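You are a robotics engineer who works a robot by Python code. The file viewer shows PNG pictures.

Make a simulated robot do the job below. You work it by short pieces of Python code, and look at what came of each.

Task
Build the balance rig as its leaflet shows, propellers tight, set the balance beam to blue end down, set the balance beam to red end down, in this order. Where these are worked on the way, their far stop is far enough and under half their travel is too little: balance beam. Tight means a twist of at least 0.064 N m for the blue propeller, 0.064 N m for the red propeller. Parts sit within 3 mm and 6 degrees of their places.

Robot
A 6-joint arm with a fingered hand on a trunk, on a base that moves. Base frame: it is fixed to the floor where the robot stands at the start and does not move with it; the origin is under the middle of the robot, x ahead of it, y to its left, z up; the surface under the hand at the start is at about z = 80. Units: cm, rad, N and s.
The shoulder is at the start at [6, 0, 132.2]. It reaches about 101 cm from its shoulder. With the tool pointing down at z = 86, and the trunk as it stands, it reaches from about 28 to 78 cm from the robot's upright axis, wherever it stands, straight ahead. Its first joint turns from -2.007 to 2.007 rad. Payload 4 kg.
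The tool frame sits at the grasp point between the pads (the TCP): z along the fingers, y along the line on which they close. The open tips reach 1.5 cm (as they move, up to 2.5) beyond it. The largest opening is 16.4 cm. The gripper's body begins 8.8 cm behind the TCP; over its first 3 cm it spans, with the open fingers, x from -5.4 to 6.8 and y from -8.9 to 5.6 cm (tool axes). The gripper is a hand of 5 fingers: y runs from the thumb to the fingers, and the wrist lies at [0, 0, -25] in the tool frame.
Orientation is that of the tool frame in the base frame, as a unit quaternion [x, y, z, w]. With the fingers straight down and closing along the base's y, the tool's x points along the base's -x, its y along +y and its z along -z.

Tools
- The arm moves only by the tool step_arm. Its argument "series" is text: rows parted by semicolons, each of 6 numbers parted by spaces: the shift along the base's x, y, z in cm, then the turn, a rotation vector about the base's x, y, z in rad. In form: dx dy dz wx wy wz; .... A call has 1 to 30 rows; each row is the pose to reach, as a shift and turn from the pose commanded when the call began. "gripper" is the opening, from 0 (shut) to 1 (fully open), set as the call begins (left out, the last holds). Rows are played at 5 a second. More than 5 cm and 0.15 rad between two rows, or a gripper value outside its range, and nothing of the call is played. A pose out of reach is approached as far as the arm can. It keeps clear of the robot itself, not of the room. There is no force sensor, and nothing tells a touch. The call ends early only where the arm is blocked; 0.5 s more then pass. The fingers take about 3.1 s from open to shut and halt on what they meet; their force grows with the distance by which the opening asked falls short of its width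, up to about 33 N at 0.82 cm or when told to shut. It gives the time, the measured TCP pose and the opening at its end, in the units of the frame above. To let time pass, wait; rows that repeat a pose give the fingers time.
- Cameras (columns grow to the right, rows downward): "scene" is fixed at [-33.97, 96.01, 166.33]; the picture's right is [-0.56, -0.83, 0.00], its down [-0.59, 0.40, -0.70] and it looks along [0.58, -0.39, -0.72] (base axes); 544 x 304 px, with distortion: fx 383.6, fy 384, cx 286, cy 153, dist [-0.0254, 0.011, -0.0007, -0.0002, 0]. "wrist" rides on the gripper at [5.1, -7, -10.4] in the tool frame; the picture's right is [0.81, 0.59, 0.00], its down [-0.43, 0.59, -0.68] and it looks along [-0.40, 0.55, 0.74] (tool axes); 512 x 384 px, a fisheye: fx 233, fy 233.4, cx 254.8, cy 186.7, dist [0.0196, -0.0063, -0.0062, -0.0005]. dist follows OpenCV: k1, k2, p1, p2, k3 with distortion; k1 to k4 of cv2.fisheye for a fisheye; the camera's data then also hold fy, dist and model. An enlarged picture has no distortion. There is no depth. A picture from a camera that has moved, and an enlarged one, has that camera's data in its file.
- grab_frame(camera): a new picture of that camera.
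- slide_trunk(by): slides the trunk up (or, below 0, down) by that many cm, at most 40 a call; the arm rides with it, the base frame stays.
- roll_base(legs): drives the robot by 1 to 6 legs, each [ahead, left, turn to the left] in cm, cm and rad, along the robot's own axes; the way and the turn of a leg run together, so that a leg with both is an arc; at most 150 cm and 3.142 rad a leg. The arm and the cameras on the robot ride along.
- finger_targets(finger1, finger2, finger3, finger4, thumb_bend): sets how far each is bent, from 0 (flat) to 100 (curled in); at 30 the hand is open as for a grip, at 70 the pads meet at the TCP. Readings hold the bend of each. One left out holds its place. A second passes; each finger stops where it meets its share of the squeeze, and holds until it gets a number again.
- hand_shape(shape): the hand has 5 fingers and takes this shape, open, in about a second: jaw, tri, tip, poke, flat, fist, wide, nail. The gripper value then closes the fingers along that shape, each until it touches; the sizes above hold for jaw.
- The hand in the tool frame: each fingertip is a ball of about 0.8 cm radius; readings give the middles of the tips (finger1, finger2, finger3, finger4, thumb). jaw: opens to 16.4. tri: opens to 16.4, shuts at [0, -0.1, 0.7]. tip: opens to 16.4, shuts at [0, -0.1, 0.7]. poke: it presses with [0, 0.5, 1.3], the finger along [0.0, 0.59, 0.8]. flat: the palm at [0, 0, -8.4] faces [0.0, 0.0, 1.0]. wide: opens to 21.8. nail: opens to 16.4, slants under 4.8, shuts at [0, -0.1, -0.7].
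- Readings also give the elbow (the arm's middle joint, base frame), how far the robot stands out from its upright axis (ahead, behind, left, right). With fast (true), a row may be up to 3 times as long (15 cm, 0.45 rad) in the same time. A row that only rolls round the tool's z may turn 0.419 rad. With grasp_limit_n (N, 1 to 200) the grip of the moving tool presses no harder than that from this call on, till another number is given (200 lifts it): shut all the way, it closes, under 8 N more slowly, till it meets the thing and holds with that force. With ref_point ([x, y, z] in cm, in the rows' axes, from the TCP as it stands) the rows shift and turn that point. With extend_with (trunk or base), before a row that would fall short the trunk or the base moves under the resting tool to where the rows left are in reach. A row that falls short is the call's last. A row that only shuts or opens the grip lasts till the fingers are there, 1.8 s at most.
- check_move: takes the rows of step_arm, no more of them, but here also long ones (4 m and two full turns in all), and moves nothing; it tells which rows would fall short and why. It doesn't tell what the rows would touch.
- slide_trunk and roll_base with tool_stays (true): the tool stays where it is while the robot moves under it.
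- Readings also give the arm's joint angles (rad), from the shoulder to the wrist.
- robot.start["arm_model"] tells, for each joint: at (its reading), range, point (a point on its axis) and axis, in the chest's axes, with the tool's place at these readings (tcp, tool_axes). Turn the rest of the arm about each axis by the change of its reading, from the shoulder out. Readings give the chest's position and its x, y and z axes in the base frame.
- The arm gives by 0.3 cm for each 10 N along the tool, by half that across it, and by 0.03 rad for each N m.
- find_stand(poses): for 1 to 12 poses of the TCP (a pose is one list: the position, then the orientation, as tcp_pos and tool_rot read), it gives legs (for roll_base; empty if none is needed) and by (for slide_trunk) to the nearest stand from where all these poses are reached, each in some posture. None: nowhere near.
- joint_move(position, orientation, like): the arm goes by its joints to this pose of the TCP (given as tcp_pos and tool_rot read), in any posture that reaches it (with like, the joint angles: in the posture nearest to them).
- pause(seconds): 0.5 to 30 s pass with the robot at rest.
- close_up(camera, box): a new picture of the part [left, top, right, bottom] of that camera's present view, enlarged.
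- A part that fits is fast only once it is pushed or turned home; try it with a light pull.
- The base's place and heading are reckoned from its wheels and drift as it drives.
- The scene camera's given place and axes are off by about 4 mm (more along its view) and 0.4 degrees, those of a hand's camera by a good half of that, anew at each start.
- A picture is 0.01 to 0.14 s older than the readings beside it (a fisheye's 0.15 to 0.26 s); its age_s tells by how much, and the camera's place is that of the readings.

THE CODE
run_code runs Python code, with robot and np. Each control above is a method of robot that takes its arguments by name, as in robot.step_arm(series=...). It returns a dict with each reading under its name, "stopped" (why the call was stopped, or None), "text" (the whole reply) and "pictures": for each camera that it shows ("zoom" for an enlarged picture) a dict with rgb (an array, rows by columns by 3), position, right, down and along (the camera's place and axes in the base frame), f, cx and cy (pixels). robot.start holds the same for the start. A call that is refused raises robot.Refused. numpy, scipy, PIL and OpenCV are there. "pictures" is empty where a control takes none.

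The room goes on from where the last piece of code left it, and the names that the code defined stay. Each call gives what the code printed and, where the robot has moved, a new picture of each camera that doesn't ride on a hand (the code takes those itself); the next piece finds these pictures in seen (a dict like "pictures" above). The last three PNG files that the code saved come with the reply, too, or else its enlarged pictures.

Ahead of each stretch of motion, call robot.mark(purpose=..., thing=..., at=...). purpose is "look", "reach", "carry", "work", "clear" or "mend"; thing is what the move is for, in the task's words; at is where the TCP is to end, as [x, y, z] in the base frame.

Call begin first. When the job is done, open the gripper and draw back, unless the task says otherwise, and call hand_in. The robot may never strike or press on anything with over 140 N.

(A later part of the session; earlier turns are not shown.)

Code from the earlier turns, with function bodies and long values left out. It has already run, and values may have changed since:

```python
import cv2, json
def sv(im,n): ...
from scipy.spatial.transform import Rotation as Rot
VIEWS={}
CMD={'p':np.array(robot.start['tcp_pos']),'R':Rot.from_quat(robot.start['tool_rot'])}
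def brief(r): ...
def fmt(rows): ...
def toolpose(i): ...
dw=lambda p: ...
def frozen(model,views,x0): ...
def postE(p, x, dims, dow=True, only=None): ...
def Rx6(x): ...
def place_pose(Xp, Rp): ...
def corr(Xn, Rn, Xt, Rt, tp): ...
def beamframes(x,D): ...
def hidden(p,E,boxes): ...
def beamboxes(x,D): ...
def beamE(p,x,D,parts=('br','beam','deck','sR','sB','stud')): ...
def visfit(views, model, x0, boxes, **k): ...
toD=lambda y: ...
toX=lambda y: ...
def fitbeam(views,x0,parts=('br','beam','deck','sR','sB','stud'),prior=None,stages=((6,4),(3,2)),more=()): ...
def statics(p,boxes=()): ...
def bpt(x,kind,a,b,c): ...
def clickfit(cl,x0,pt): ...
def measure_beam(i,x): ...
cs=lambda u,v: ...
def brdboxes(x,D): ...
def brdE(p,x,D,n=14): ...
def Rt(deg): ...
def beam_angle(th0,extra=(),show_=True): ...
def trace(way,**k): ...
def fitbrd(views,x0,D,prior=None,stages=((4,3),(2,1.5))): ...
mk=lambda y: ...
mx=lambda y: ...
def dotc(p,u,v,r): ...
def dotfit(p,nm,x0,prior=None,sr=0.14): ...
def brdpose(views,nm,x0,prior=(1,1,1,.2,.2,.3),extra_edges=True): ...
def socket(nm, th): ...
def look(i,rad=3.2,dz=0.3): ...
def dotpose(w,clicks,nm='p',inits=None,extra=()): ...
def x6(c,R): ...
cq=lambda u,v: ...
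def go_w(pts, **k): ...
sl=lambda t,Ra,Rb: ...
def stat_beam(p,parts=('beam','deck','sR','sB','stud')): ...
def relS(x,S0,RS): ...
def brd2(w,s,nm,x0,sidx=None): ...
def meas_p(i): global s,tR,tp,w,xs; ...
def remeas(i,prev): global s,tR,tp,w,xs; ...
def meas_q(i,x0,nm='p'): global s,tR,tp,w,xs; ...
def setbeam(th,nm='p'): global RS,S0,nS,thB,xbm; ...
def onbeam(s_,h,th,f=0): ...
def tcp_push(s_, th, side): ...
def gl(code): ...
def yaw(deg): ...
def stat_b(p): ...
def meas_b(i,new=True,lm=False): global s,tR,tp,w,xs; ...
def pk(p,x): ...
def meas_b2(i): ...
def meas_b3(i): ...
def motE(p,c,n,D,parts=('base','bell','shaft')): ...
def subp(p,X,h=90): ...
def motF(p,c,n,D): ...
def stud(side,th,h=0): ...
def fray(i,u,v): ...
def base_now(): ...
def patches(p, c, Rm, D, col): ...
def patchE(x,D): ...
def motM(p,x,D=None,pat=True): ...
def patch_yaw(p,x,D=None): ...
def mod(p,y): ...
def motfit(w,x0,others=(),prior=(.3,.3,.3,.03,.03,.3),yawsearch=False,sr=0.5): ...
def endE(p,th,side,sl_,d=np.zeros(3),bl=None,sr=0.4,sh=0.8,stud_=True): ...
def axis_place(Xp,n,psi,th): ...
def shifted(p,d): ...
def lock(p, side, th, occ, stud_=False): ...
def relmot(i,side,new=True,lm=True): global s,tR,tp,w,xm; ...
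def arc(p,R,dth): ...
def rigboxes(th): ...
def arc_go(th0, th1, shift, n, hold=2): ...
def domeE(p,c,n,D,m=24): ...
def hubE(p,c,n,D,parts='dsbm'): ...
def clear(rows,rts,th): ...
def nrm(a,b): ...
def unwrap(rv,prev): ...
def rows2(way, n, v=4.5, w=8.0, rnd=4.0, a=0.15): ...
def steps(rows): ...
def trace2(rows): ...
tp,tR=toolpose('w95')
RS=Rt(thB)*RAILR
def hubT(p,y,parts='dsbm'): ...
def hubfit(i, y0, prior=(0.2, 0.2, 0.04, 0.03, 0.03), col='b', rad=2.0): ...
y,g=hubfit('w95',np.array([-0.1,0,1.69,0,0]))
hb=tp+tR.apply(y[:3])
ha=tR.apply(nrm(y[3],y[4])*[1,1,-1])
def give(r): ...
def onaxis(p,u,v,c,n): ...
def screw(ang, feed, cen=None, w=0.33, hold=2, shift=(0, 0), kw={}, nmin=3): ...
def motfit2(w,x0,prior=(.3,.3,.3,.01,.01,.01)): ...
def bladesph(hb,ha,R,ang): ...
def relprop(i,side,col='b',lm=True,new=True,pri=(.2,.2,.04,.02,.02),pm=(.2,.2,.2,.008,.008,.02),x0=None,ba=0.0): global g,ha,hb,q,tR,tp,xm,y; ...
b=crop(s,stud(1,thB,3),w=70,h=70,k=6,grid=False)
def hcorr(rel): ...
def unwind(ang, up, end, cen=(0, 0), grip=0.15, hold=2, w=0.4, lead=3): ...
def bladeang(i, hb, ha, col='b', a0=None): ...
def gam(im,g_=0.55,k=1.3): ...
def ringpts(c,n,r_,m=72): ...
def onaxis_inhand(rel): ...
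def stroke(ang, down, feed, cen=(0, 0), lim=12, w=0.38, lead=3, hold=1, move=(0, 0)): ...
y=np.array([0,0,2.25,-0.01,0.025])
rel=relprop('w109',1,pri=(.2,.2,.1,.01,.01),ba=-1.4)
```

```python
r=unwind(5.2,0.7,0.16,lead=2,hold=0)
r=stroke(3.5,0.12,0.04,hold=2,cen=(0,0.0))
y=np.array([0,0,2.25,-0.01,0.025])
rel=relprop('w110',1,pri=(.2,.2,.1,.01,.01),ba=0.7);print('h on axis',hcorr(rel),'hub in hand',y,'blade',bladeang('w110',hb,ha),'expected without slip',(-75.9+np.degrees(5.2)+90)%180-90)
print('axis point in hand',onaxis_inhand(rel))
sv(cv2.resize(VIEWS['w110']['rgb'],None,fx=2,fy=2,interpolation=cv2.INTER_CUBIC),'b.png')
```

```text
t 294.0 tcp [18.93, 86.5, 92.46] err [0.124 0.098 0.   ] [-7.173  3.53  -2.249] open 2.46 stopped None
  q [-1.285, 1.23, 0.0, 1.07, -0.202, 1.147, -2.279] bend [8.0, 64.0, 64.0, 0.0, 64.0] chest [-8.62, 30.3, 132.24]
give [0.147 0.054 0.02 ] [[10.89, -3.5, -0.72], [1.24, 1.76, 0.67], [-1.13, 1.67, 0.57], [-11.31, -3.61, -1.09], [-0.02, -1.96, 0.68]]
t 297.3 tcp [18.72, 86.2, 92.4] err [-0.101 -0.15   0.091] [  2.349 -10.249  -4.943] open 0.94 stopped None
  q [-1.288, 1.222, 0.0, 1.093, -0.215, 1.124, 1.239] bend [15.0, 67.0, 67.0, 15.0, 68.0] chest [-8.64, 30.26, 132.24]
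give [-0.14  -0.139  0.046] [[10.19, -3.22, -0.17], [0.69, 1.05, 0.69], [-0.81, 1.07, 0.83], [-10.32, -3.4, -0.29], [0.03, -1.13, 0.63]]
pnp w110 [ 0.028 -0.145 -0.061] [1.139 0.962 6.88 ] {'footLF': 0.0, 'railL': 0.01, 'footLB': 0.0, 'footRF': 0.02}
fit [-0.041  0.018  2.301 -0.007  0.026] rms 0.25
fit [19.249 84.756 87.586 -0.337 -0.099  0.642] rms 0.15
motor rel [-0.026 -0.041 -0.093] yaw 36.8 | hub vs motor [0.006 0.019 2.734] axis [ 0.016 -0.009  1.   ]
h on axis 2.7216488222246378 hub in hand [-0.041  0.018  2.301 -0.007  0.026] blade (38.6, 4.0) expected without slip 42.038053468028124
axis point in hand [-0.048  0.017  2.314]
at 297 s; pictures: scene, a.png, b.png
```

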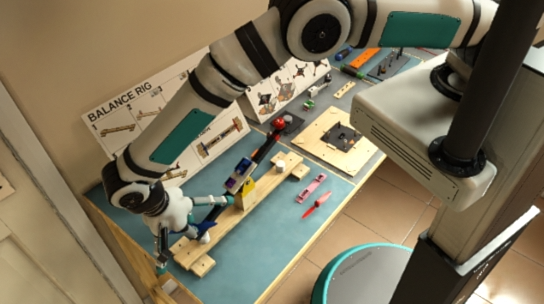

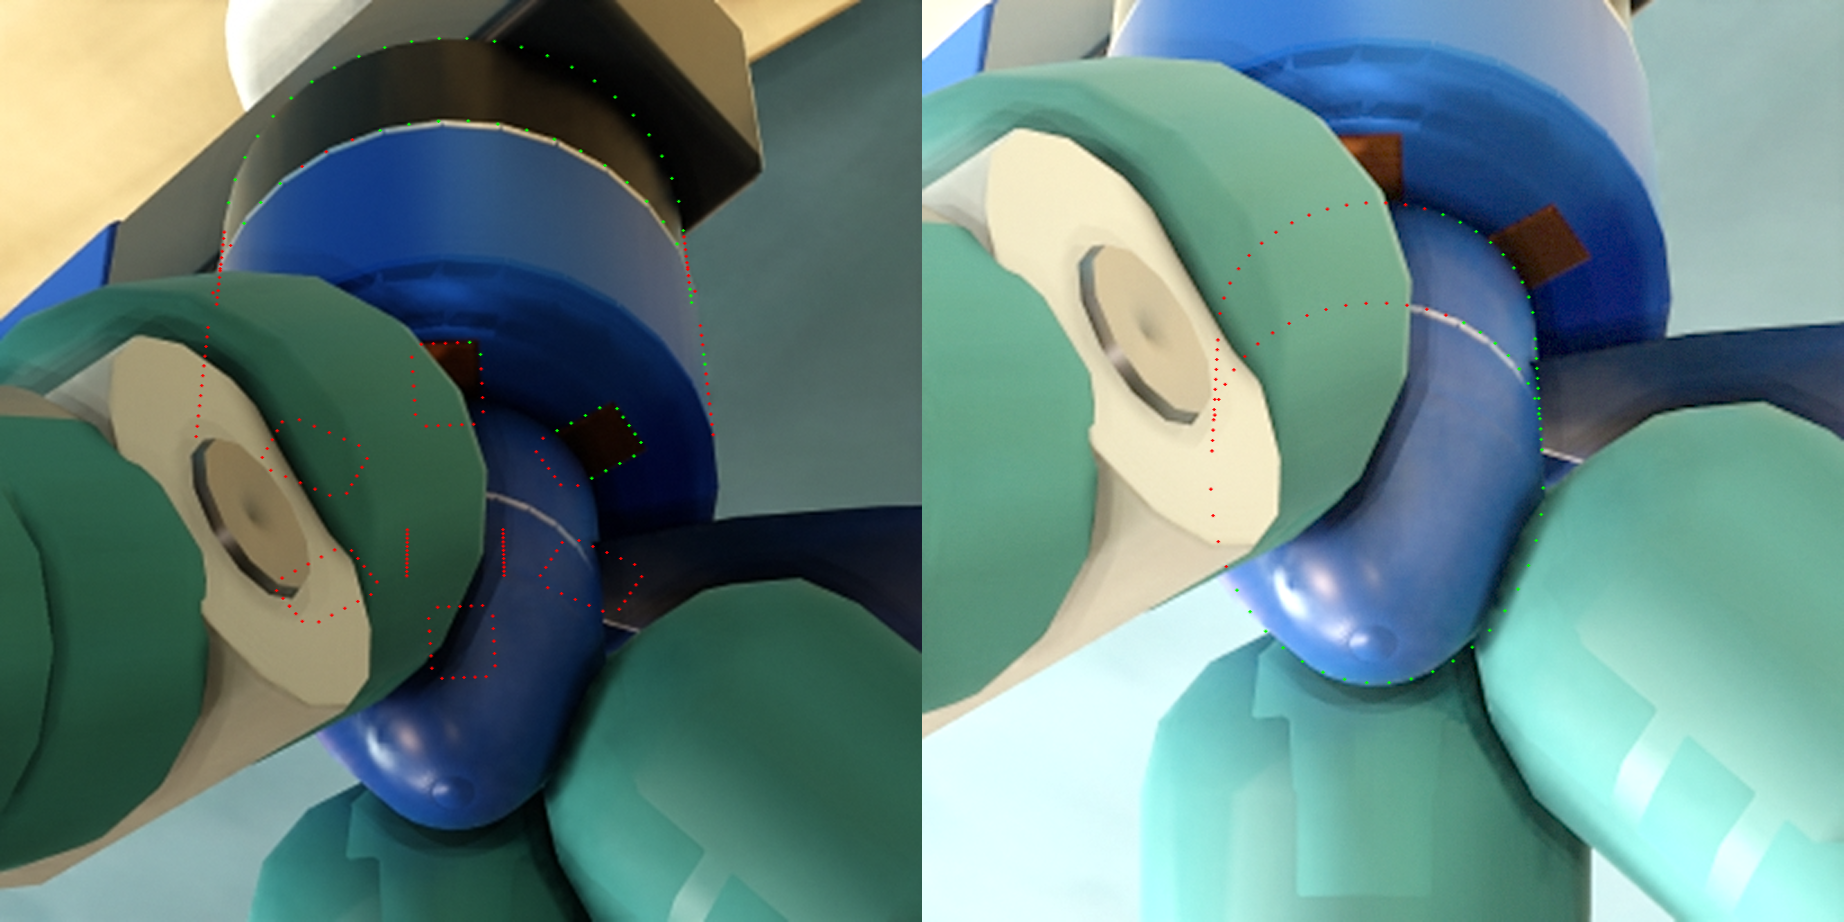

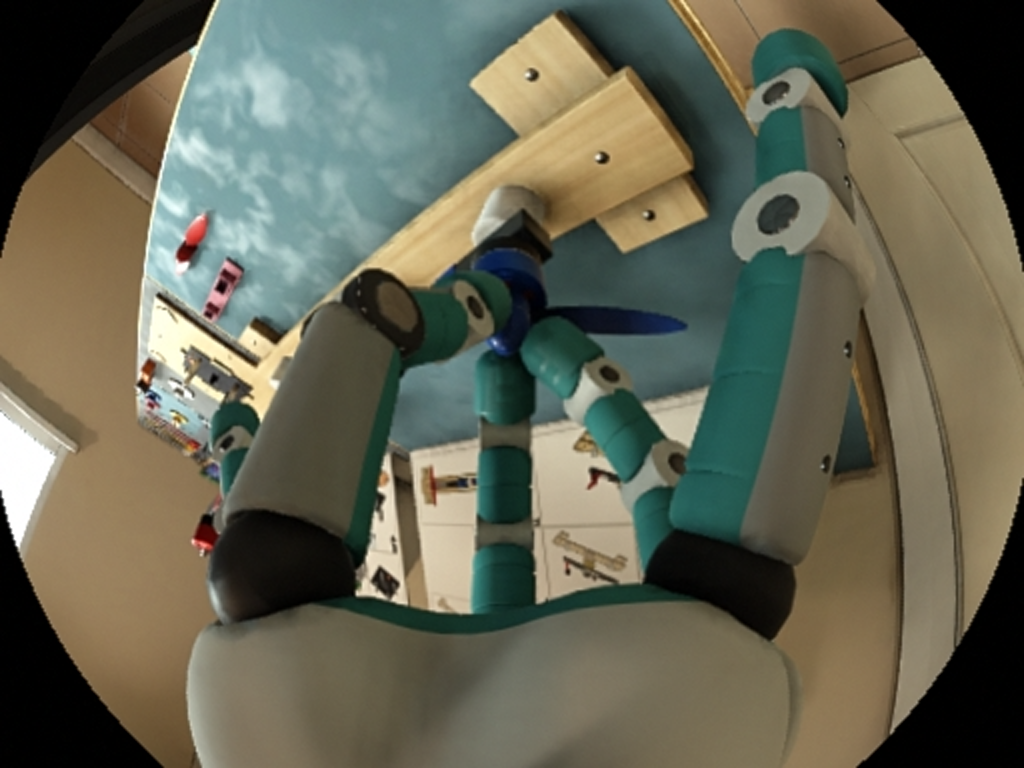

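```python
r=screw(1.68,0.02,cen=[-0.02,0.0],w=0.35)
y=np.array([0,0,2.28,-0.01,0.025])
rel=relprop('w111',1,pri=(.2,.2,.1,.01,.01),ba=0.3);print('h on axis',hcorr(rel),'hub in hand',y,'blade',bladeang('w111',hb,ha))
print('axis point in hand',onaxis_inhand(rel))
sv(cv2.resize(VIEWS['w111']['rgb'],None,fx=2,fy=2,interpolation=cv2.INTER_CUBIC),'b.png')
```

```text
t 299.2 tcp [18.8, 86.41, 92.49] err [-0.046  0.083  0.191] [-8.36  -2.555 -2.171] open 0.89 stopped None
  q [-1.286, 1.23, 0.0, 1.073, -0.209, 1.143, 2.908] bend [15.0, 67.0, 67.0, 15.0, 68.0] chest [-8.63, 30.3, 132.24]
give [-0.02   0.023  0.211] [[10.19, -3.22, -0.17], [0.84, 1.04, 0.71], [-0.69, 1.13, 0.77], [-10.32, -3.4, -0.29], [-0.03, -1.1, 0.63]]
pnp w111 [-0.036 -0.031  0.016] [-0.822  1.721  0.828] {'railL': 0.01, 'footLB': 0.01}
fit [-0.06   0.007  2.33  -0.009  0.025] rms 0.29
fit [19.182 84.757 87.637 -0.337 -0.095  0.644] rms 0.17
motor rel [-0.09  -0.04  -0.038] yaw 36.9 | hub vs motor [0.004 0.018 2.694] axis [-0.015 -0.015  1.   ]
h on axis 2.672771297632409 hub in hand [-0.06   0.007  2.33  -0.009  0.025] blade (16.8, 1.7)
axis point in hand [-0.047  0.014  2.351]
at 299 s; pictures: scene, a.png, b.png
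```

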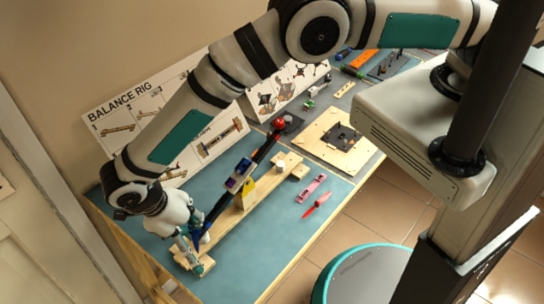

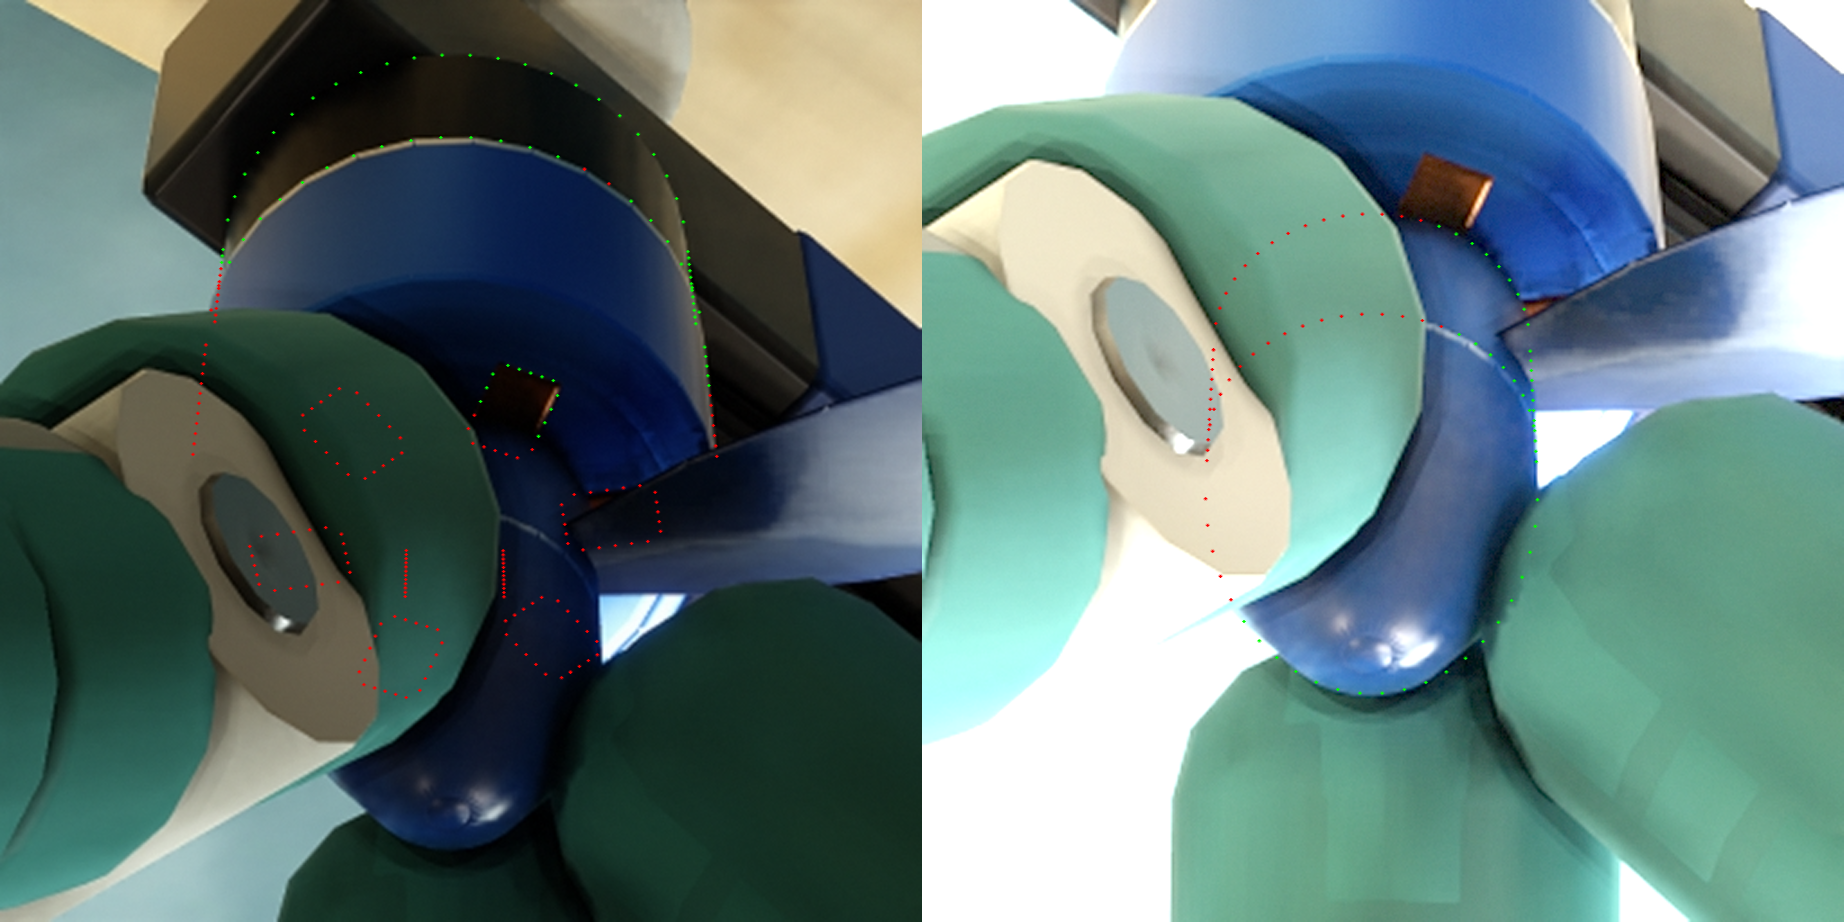

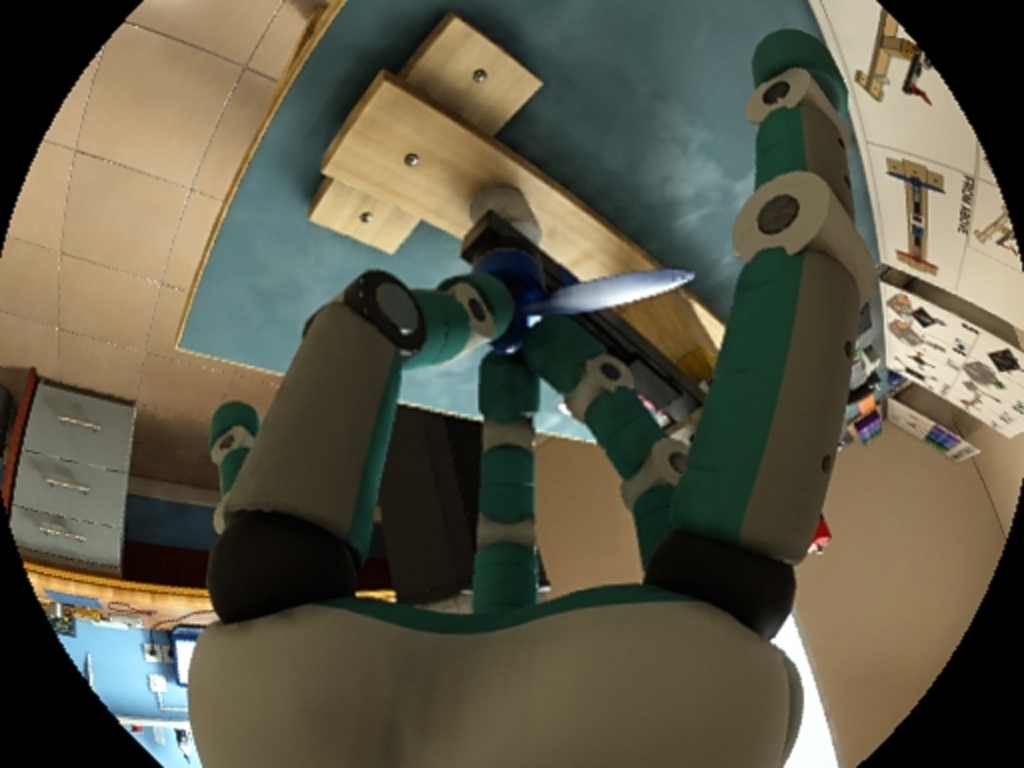

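```python
def bladeaz(b):  # blade azimuth about the motor's axis, in the beam's axes (clockwise from above is negative)
    v=RS.inv().apply(tR.apply([np.cos(np.radians(b)),np.sin(np.radians(b)),0]));return round(float(np.degrees(np.arctan2(v[1],v[0]))%180),1)
print('blade az',bladeaz(16.8))
r=unwind(np.radians(173),0.8,-0.40,lead=2,hold=2)
y=np.array([0,0,1.75,-0.01,0.025])
rel=relprop('w112',1,pri=(.2,.2,.1,.01,.01),ba=0.17);b=bladeang('w112',hb,ha);print('h on axis',hcorr(rel),'hub in hand',y,'blade',b,'az',bladeaz(b[0]))
print('axis point in hand',onaxis_inhand(rel))
sv(cv2.resize(VIEWS['w112']['rgb'],None,fx=2,fy=2,interpolation=cv2.INTER_CUBIC),'b.png')
```

```text
blade az 150.3
Traceback (most recent call last):
  File "code211", line 5, in <module>
    r=unwind(np.radians(173),0.8,-0.40,lead=2,hold=2)
  File "code198", line 10, in unwind
    r=robot.step_arm(series=fmt(rows),gripper=grip)
Refused: row 3 steps farther than a row can; nothing moved
at 299 s; pictures: scene
```

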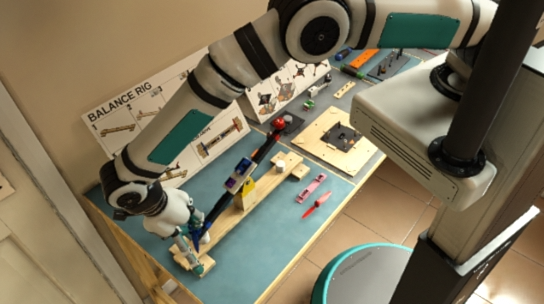

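```python
def unwind(ang,up,end,cen=(0,0),grip=0.15,hold=2,w=0.40,lead=2,tail=1):
    # open, rise by up, roll back by ang, come down to the height end (both over the present one)
    R0=CMD['R'];z=R0.apply([0,0,1]);n=max(2,int(np.ceil(abs(ang)/w*1.25)));t=np.arange(1,n+1)/n;a=0.2
    s=np.where(t<a,t**2/(2*a),np.where(t>1-a,1-a-(1-t)**2/(2*a),t-a/2))/(1-a);s=np.r_[np.zeros(lead),s,np.ones(tail)];N=len(s)
    hs=np.interp(np.arange(N),[0,lead-1+1e-3,lead,lead+1,max(N-tail-2,lead+1.01),N-1],[0.05*up,0.4*up,0.85*up,up,up,end]);sh=R0.apply([*cen,0])
    rows=np.array([np.r_[-z*h+sh*min(1,j/4),-z*ang*u] for j,(h,u) in enumerate(zip(hs,s))]);rows=np.vstack([rows]+[rows[-1:]]*hold)
    c=robot.check_move(series=fmt(rows));assert c['text'].startswith('every row'),c['text']
    try: r=robot.step_arm(series=fmt(rows),gripper=grip)
    except robot.Refused as e: print(e);r=robot.step_arm(series=fmt(rows),gripper=grip,fast=True)
    CMD['p']=CMD['p']+rows[-1,:3];CMD['R']=Rot.from_rotvec(rows[-1,3:])*R0;brief(r);print('give',give(r),r['fingertips'])
    if r['stopped']: print(r['text'])
    return r
r=unwind(np.radians(173),0.8,-0.40,lead=2,hold=2,tail=2)
y=np.array([0,0,1.75,-0.01,0.025])
rel=relprop('w112',1,pri=(.2,.2,.1,.01,.01),ba=0.17);b=bladeang('w112',hb,ha);print('h on axis',hcorr(rel),'hub in hand',y,'blade',b,'az',bladeaz(b[0]))
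print('axis point in hand',onaxis_inhand(rel))
sv(cv2.resize(VIEWS['w112']['rgb'],None,fx=2,fy=2,interpolation=cv2.INTER_CUBIC),'b.png')
```

```text
t 303.6 tcp [18.93, 86.26, 91.93] err [0.045 0.064 0.007] [ 7.667  6.06  -0.463] open 2.52 stopped None
  q [-1.279, 1.223, 0.0, 1.098, -0.202, 1.11, -0.119] bend [0.0, 64.0, 64.0, 0.0, 63.0] chest [-8.62, 30.31, 132.24]
give [0.061 0.043 0.023] [[11.1, -3.66, -0.89], [1.14, 1.59, 0.68], [-1.2, 1.66, 0.68], [-11.28, -3.68, -1.08], [0.08, -2.17, 0.65]]
pnp w112 [-0.041  0.052  0.005] [1.9   1.464 0.412] {'footLF': 0.0}
fit [ 0.12  -0.242  1.722 -0.008  0.026] rms 0.38
fit [19.263 84.815 87.741 -0.333 -0.099  0.643] rms 0.15
motor rel [ 0.004 -0.045  0.07 ] yaw 36.8 | hub vs motor [-0.069 -0.056  2.854] axis [0.02  0.012 1.   ]
h on axis 2.7281561219957227 hub in hand [ 0.12  -0.242  1.722 -0.008  0.026] blade (11.7, 4.0) az 148.5
axis point in hand [ 0.07  -0.163  1.848]
at 304 s; pictures: scene, a.png, b.png
```

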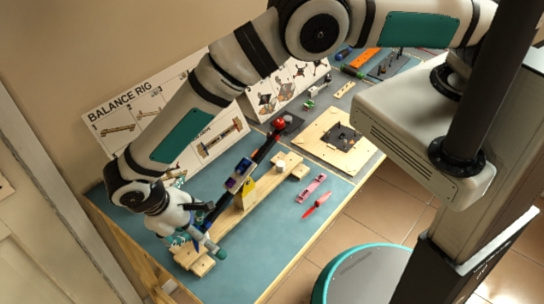

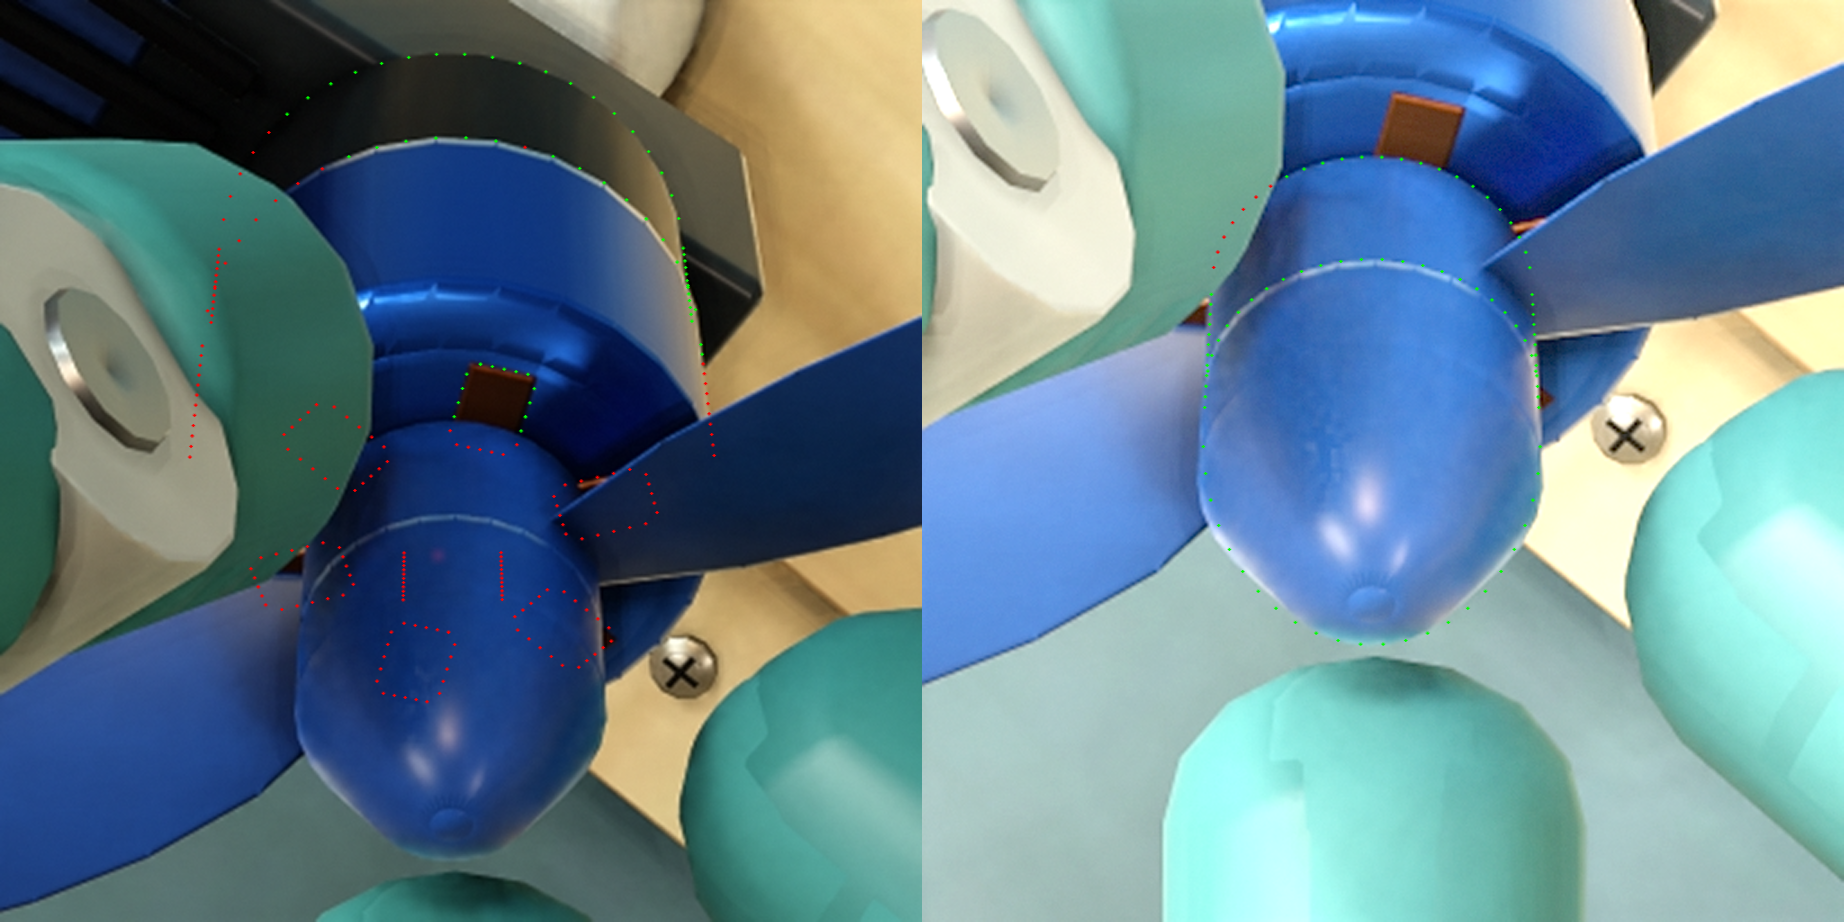

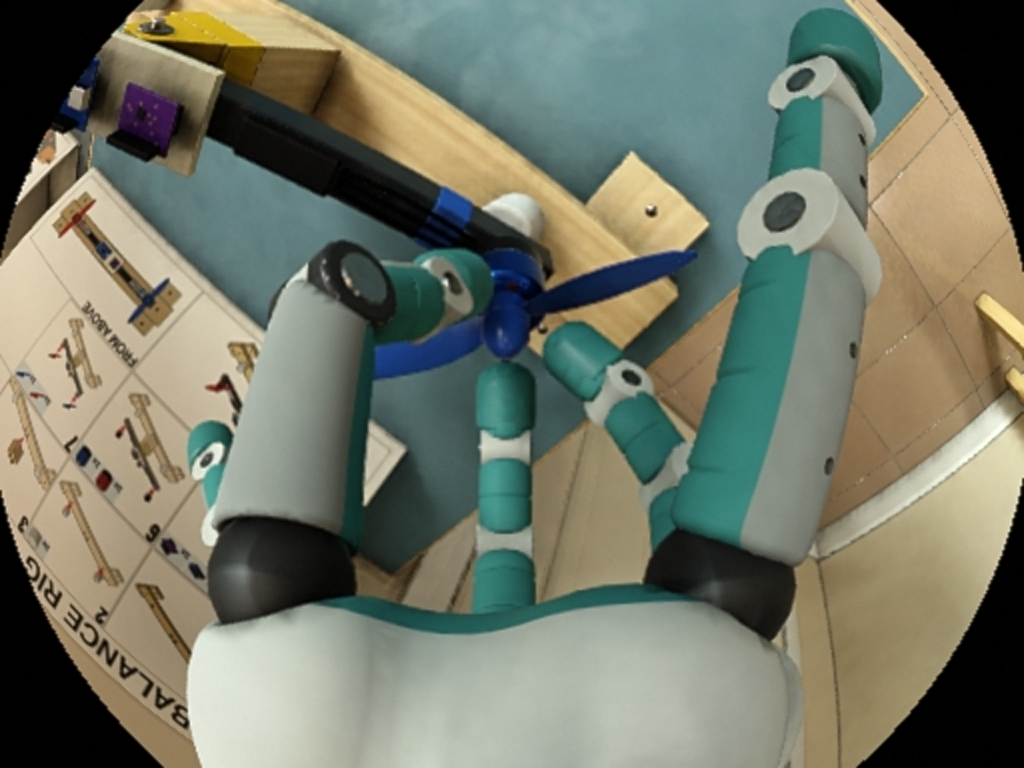

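```python
r=stroke(np.radians(25),0.12,0.0,hold=2,lim=25,w=0.12,lead=4,move=(0.04,-0.1))
y=np.array([0,0,1.72,-0.01,0.025])
rel=relprop('w113',1,pri=(.2,.2,.1,.01,.01),ba=-0.1);b=bladeang('w113',hb,ha);print('h on axis',hcorr(rel),'hub in hand',y,'blade',b,'az',bladeaz(b[0]))
print('axis point in hand',onaxis_inhand(rel))
sv(cv2.resize(VIEWS['w113']['rgb'],None,fx=2,fy=2,interpolation=cv2.INTER_CUBIC),'b.png')
```

```text
t 305.9 tcp [18.93, 85.93, 91.78] err [ 0.08  -0.134 -0.057] [ 6.582 -1.256 -2.045] open 1.22 stopped None
  q [-1.283, 1.222, 0.0, 1.105, -0.209, 1.107, 0.328] bend [26.0, 68.0, 69.0, 27.0, 67.0] chest [-8.57, 30.29, 132.24]
give [ 0.038 -0.123 -0.105] [[9.05, -2.9, 0.51], [0.91, 0.88, 0.57], [-0.46, 0.99, 0.51], [-8.95, -2.92, 0.47], [-0.02, -1.21, 0.52]]
pnp w113 [-0.066 -0.082 -0.088] [ 0.318 -2.556  6.179] {'oh2': 0.61, 'footLF': 0.0, 'footLB': 0.01, 'footRF': 0.04, 'jsL': 0.02}
pnp w113 [ 0.006 -0.07  -0.07 ] [-0.149  0.715  6.414] {'footLF': 0.01, 'footLB': 0.0, 'footRF': 0.02, 'jsL': 0.01}
fit [ 0.074  0.004  1.643 -0.01   0.027] rms 0.34
fit [19.247 84.81  87.677 -0.334 -0.099  0.64 ] rms 0.09
motor rel [-0.013 -0.024  0.01 ] yaw 36.7 | hub vs motor [0.056 0.012 2.63 ] axis [0.021 0.008 1.   ]
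h on axis 2.7087629581248676 hub in hand [ 0.074  0.004  1.643 -0.01   0.027] blade (0.4, 4.0) az 134.9
axis point in hand [ 0.105 -0.038  1.563]
at 306 s; pictures: scene, a.png, b.png
```

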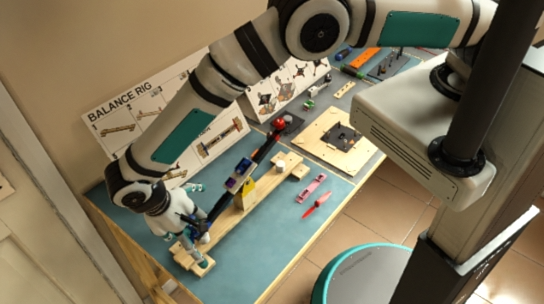

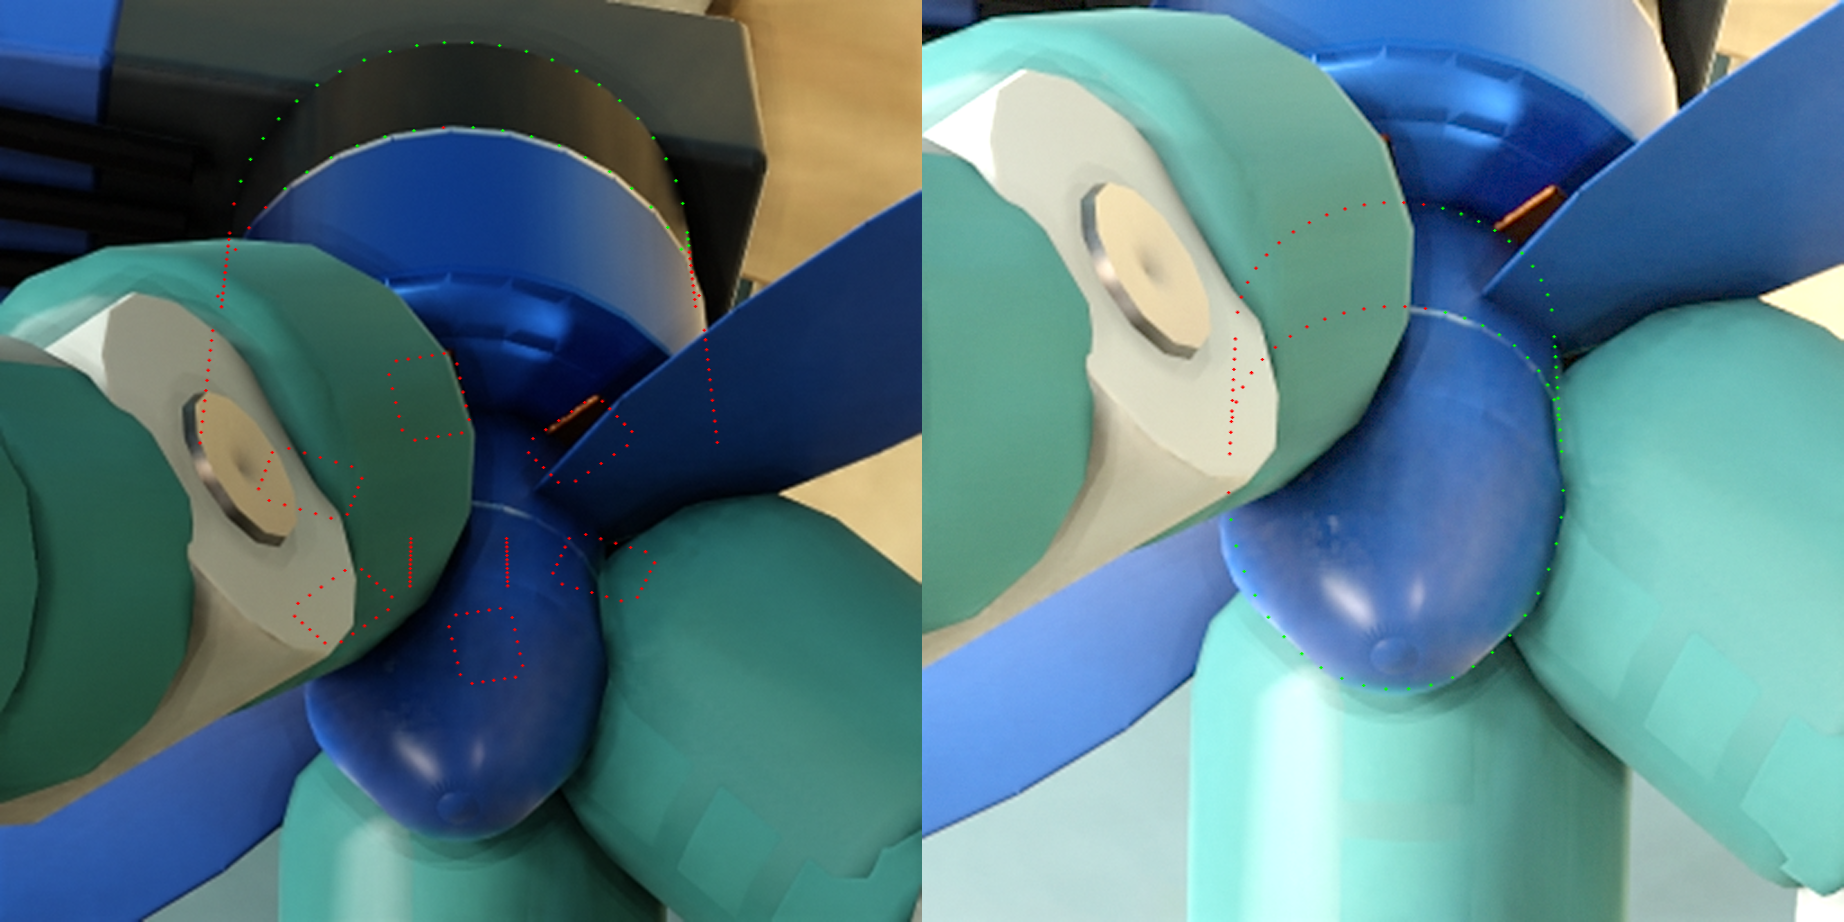

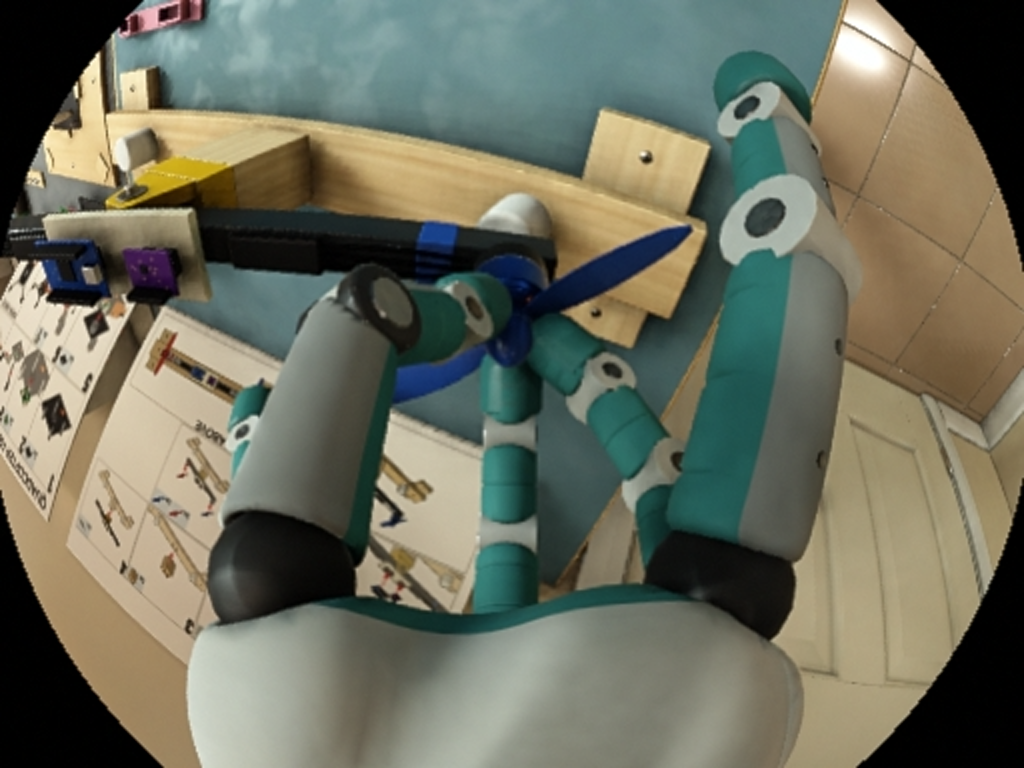

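```python
g113=g
r=screw(np.radians(12),0.0,cen=[0.05,0.0],w=0.1)
rel=relprop('w114',1,pri=(.2,.2,.1,.01,.01),ba=-0.15);b=bladeang('w114',hb,ha);print('h on axis',hcorr(rel),'hub in hand',y,'blade',b,'az',bladeaz(b[0]))
sv(np.hstack([cv2.resize(VIEWS[i]['rgb'][100:260,170:370],None,fx=4,fy=4,interpolation=cv2.INTER_CUBIC) for i in('w113','w114')]),'b.png')
```

```text
t 307.4 tcp [18.94, 85.92, 91.79] err [ 0.096 -0.136 -0.049] [11.919 -3.635  0.082] open 1.21 stopped None
  q [-1.283, 1.218, 0.0, 1.114, -0.211, 1.098, 0.536] bend [27.0, 68.0, 69.0, 28.0, 67.0] chest [-8.58, 30.28, 132.24]
give [ 0.052 -0.132 -0.1  ] [[8.86, -2.86, 0.53], [0.91, 0.88, 0.57], [-0.46, 0.99, 0.51], [-8.95, -2.92, 0.47], [-0.02, -1.21, 0.52]]
pnp w114 [-0.003  0.028  0.032] [ 0.114 -1.317  3.278] {'footLF': 0.01, 'footLB': 0.01, 'footRF': 0.02, 'jsL': 0.01}
fit [ 0.09  -0.051  1.578 -0.01   0.029] rms 0.46
fit [19.309 84.8   87.606 -0.333 -0.1    0.64 ] rms 0.12
motor rel [ 0.044 -0.025 -0.066] yaw 36.7 | hub vs motor [-0.032 -0.017  2.772] axis [0.022 0.001 1.   ]
h on axis 2.7287685848709637 hub in hand [ 0.09  -0.051  1.578 -0.01   0.029] blade (-1.6, 4.0) az 124.7
at 307 s; pictures: scene, a.png, b.png
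```

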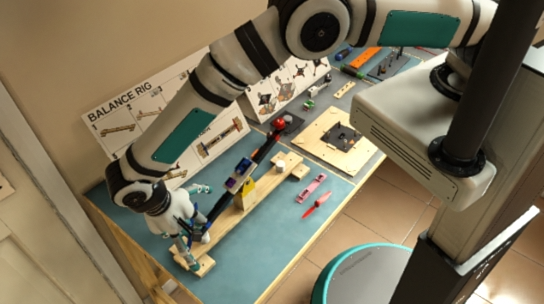

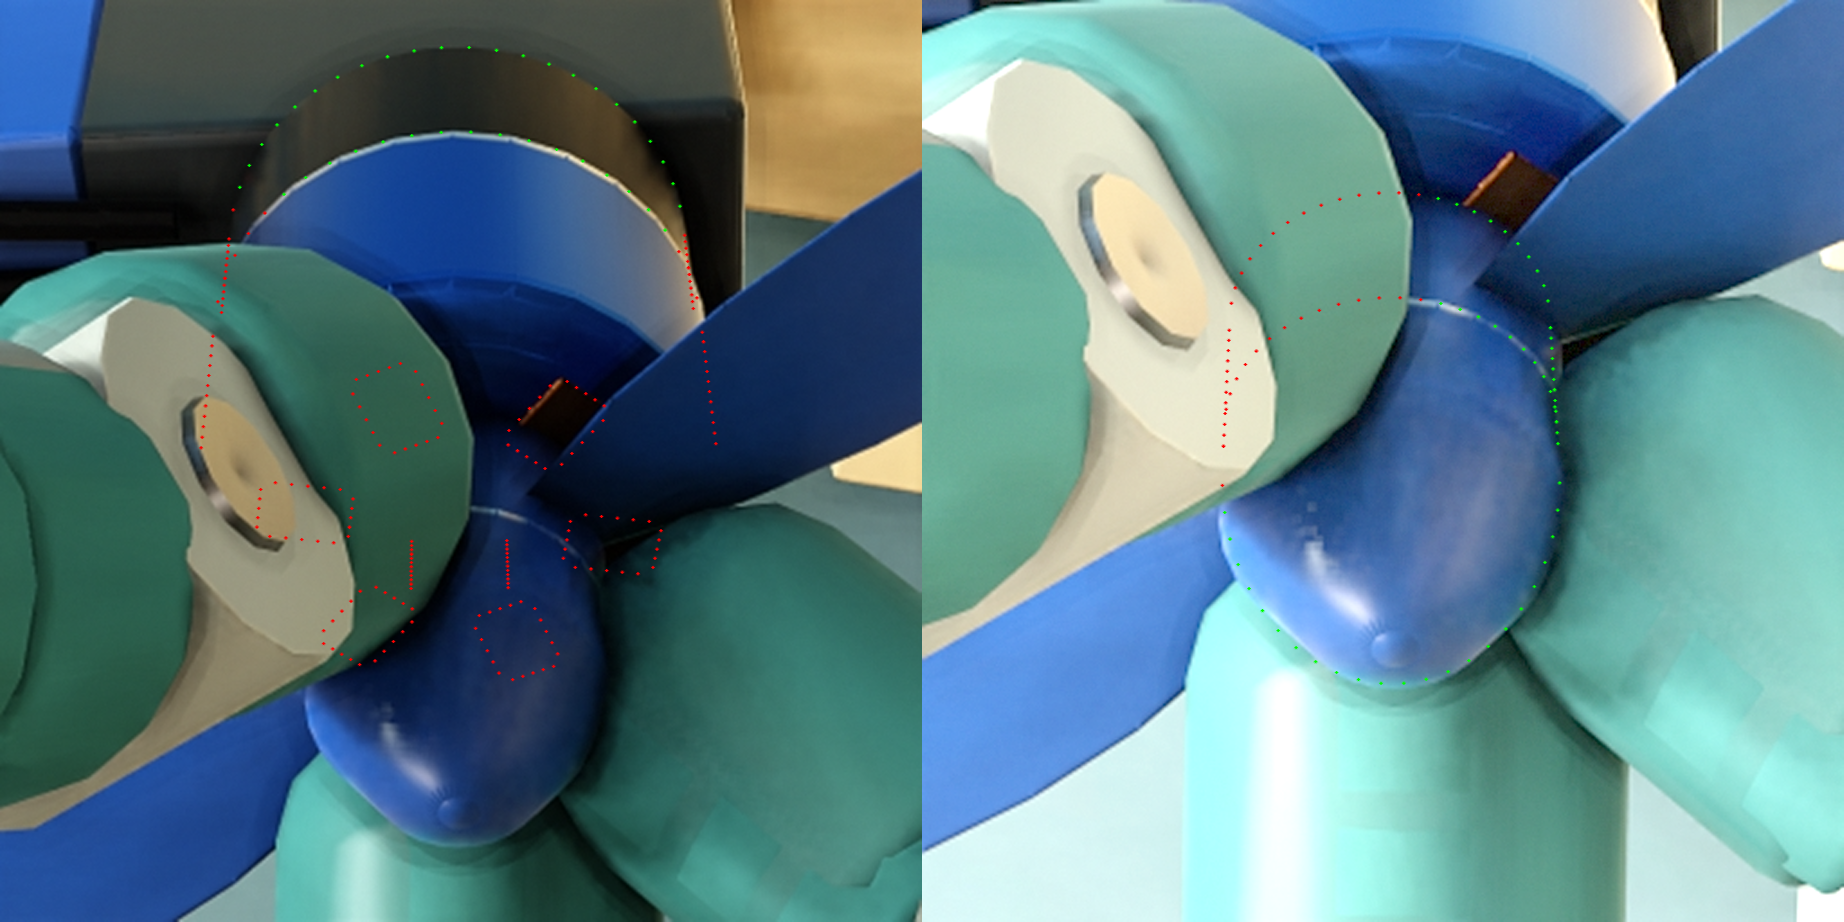

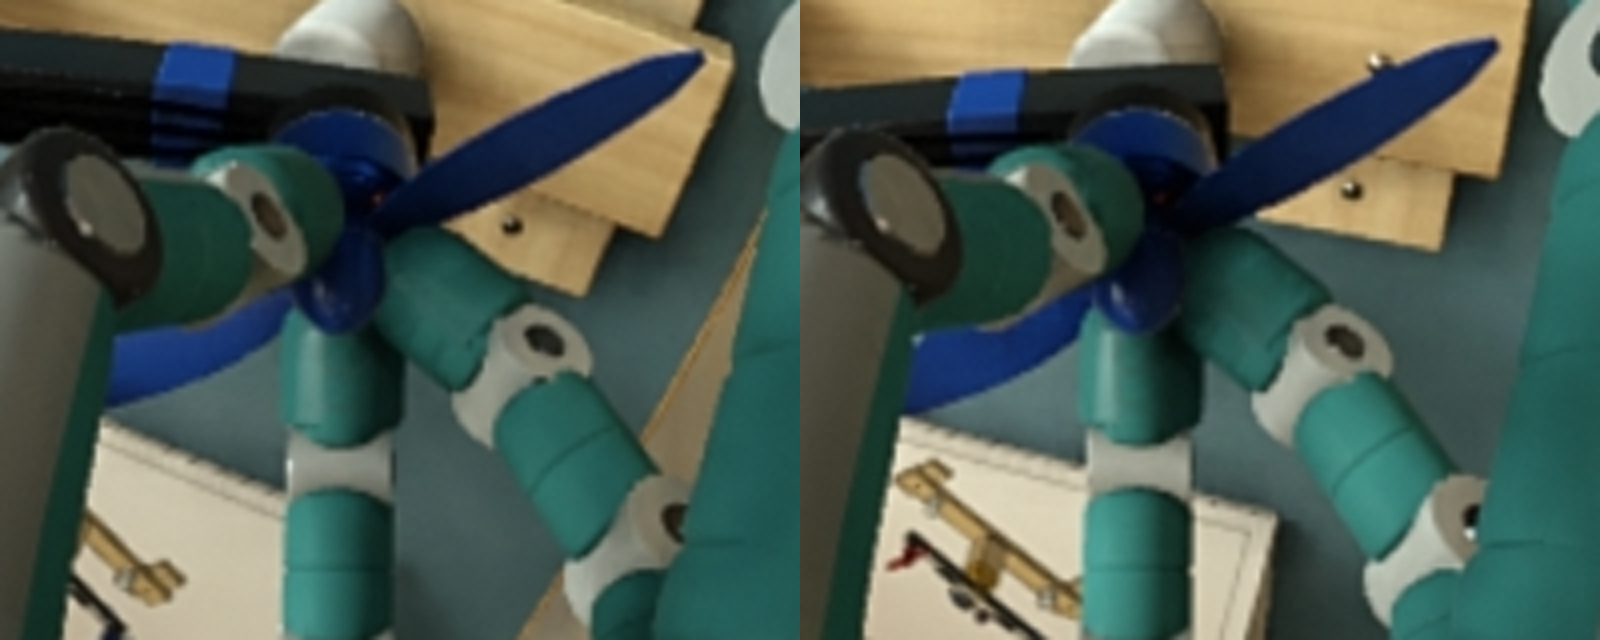

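```python
r=screw(np.radians(28),0.0,cen=[0.05,0.0],w=0.12)
rel=relprop('w115',1,pri=(.2,.2,.1,.01,.01),ba=-0.15);b=bladeang('w115',hb,ha);print('h on axis',hcorr(rel),'hub in hand',y,'blade',b,'az',bladeaz(b[0]))
sv(np.hstack([cv2.resize(VIEWS[i]['rgb'][100:260,170:370],None,fx=4,fy=4,interpolation=cv2.INTER_CUBIC) for i in('w114','w115')]),'b.png')
def yawerr(i):
    _,R_=toolpose(i);return round(float((VIEWS[i]['cmdR'].inv()*R_).as_rotvec()[2]*1000),1),round(float((VIEWS[i]['cmdR'].inv()*VIEWS[i]['rot']).as_rotvec()[2]*1000),1)
print({i:yawerr(i) for i in ['w%d'%k for k in range(97,116)]})
```

```text
t 309.3 tcp [18.89, 85.9, 91.8] err [ 0.065 -0.142 -0.042] [ 8.272 -0.277  8.84 ] open 1.22 stopped None
  q [-1.283, 1.218, 0.0, 1.112, -0.211, 1.1, 1.016] bend [27.0, 68.0, 71.0, 28.0, 67.0] chest [-8.61, 30.28, 132.24]
give [ 0.022 -0.132 -0.092] [[8.86, -2.86, 0.53], [0.94, 0.8, 0.6], [-0.29, 0.93, 0.39], [-8.95, -2.92, 0.47], [-0.02, -1.21, 0.52]]
pnp w115 [0.007 0.04  0.006] [-0.556 -0.818  1.87 ] {'footLF': 0.0, 'footLB': 0.0, 'footRF': 0.0}
fit [ 0.081 -0.013  1.543 -0.014  0.028] rms 0.38
fit [19.256 84.83  87.785 -0.332 -0.095  0.641] rms 0.12
motor rel [ 0.001 -0.044  0.117] yaw 36.7 | hub vs motor [ 0.002 -0.028  2.686] axis [ 0.024 -0.017  1.   ]
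h on axis 2.7075467087459906 hub in hand [ 0.081 -0.013  1.543 -0.014  0.028] blade (-28.8, 4.0) az 124.4
{'w97': (-2.1, -0.5), 'w98': (-3.6, -1.6), 'w99': (-1.1, 2.2), 'w100': (-0.3, 1.2), 'w101': (2.4, 0.8), 'w102': (-2.0, 2.0), 'w103': (0.0, 2.0), 'w104': (1.5, 2.2), 'w105': (-3.0, 0.5), 'w106': (0.7, 1.5), 'w107': (6.1, 6.3), 'w108': (-1.3, 1.5), 'w109': (4.9, 6.4), 'w110': (-1.2, 8.2), 'w111': (1.1, 2.1), 'w112': (-0.7, -0.8), 'w113': (-2.8, 3.0), 'w114': (-0.1, 2.3), 'w115': (-8.6, -7.4)}
at 309 s; pictures: scene, a.png, b.png
```

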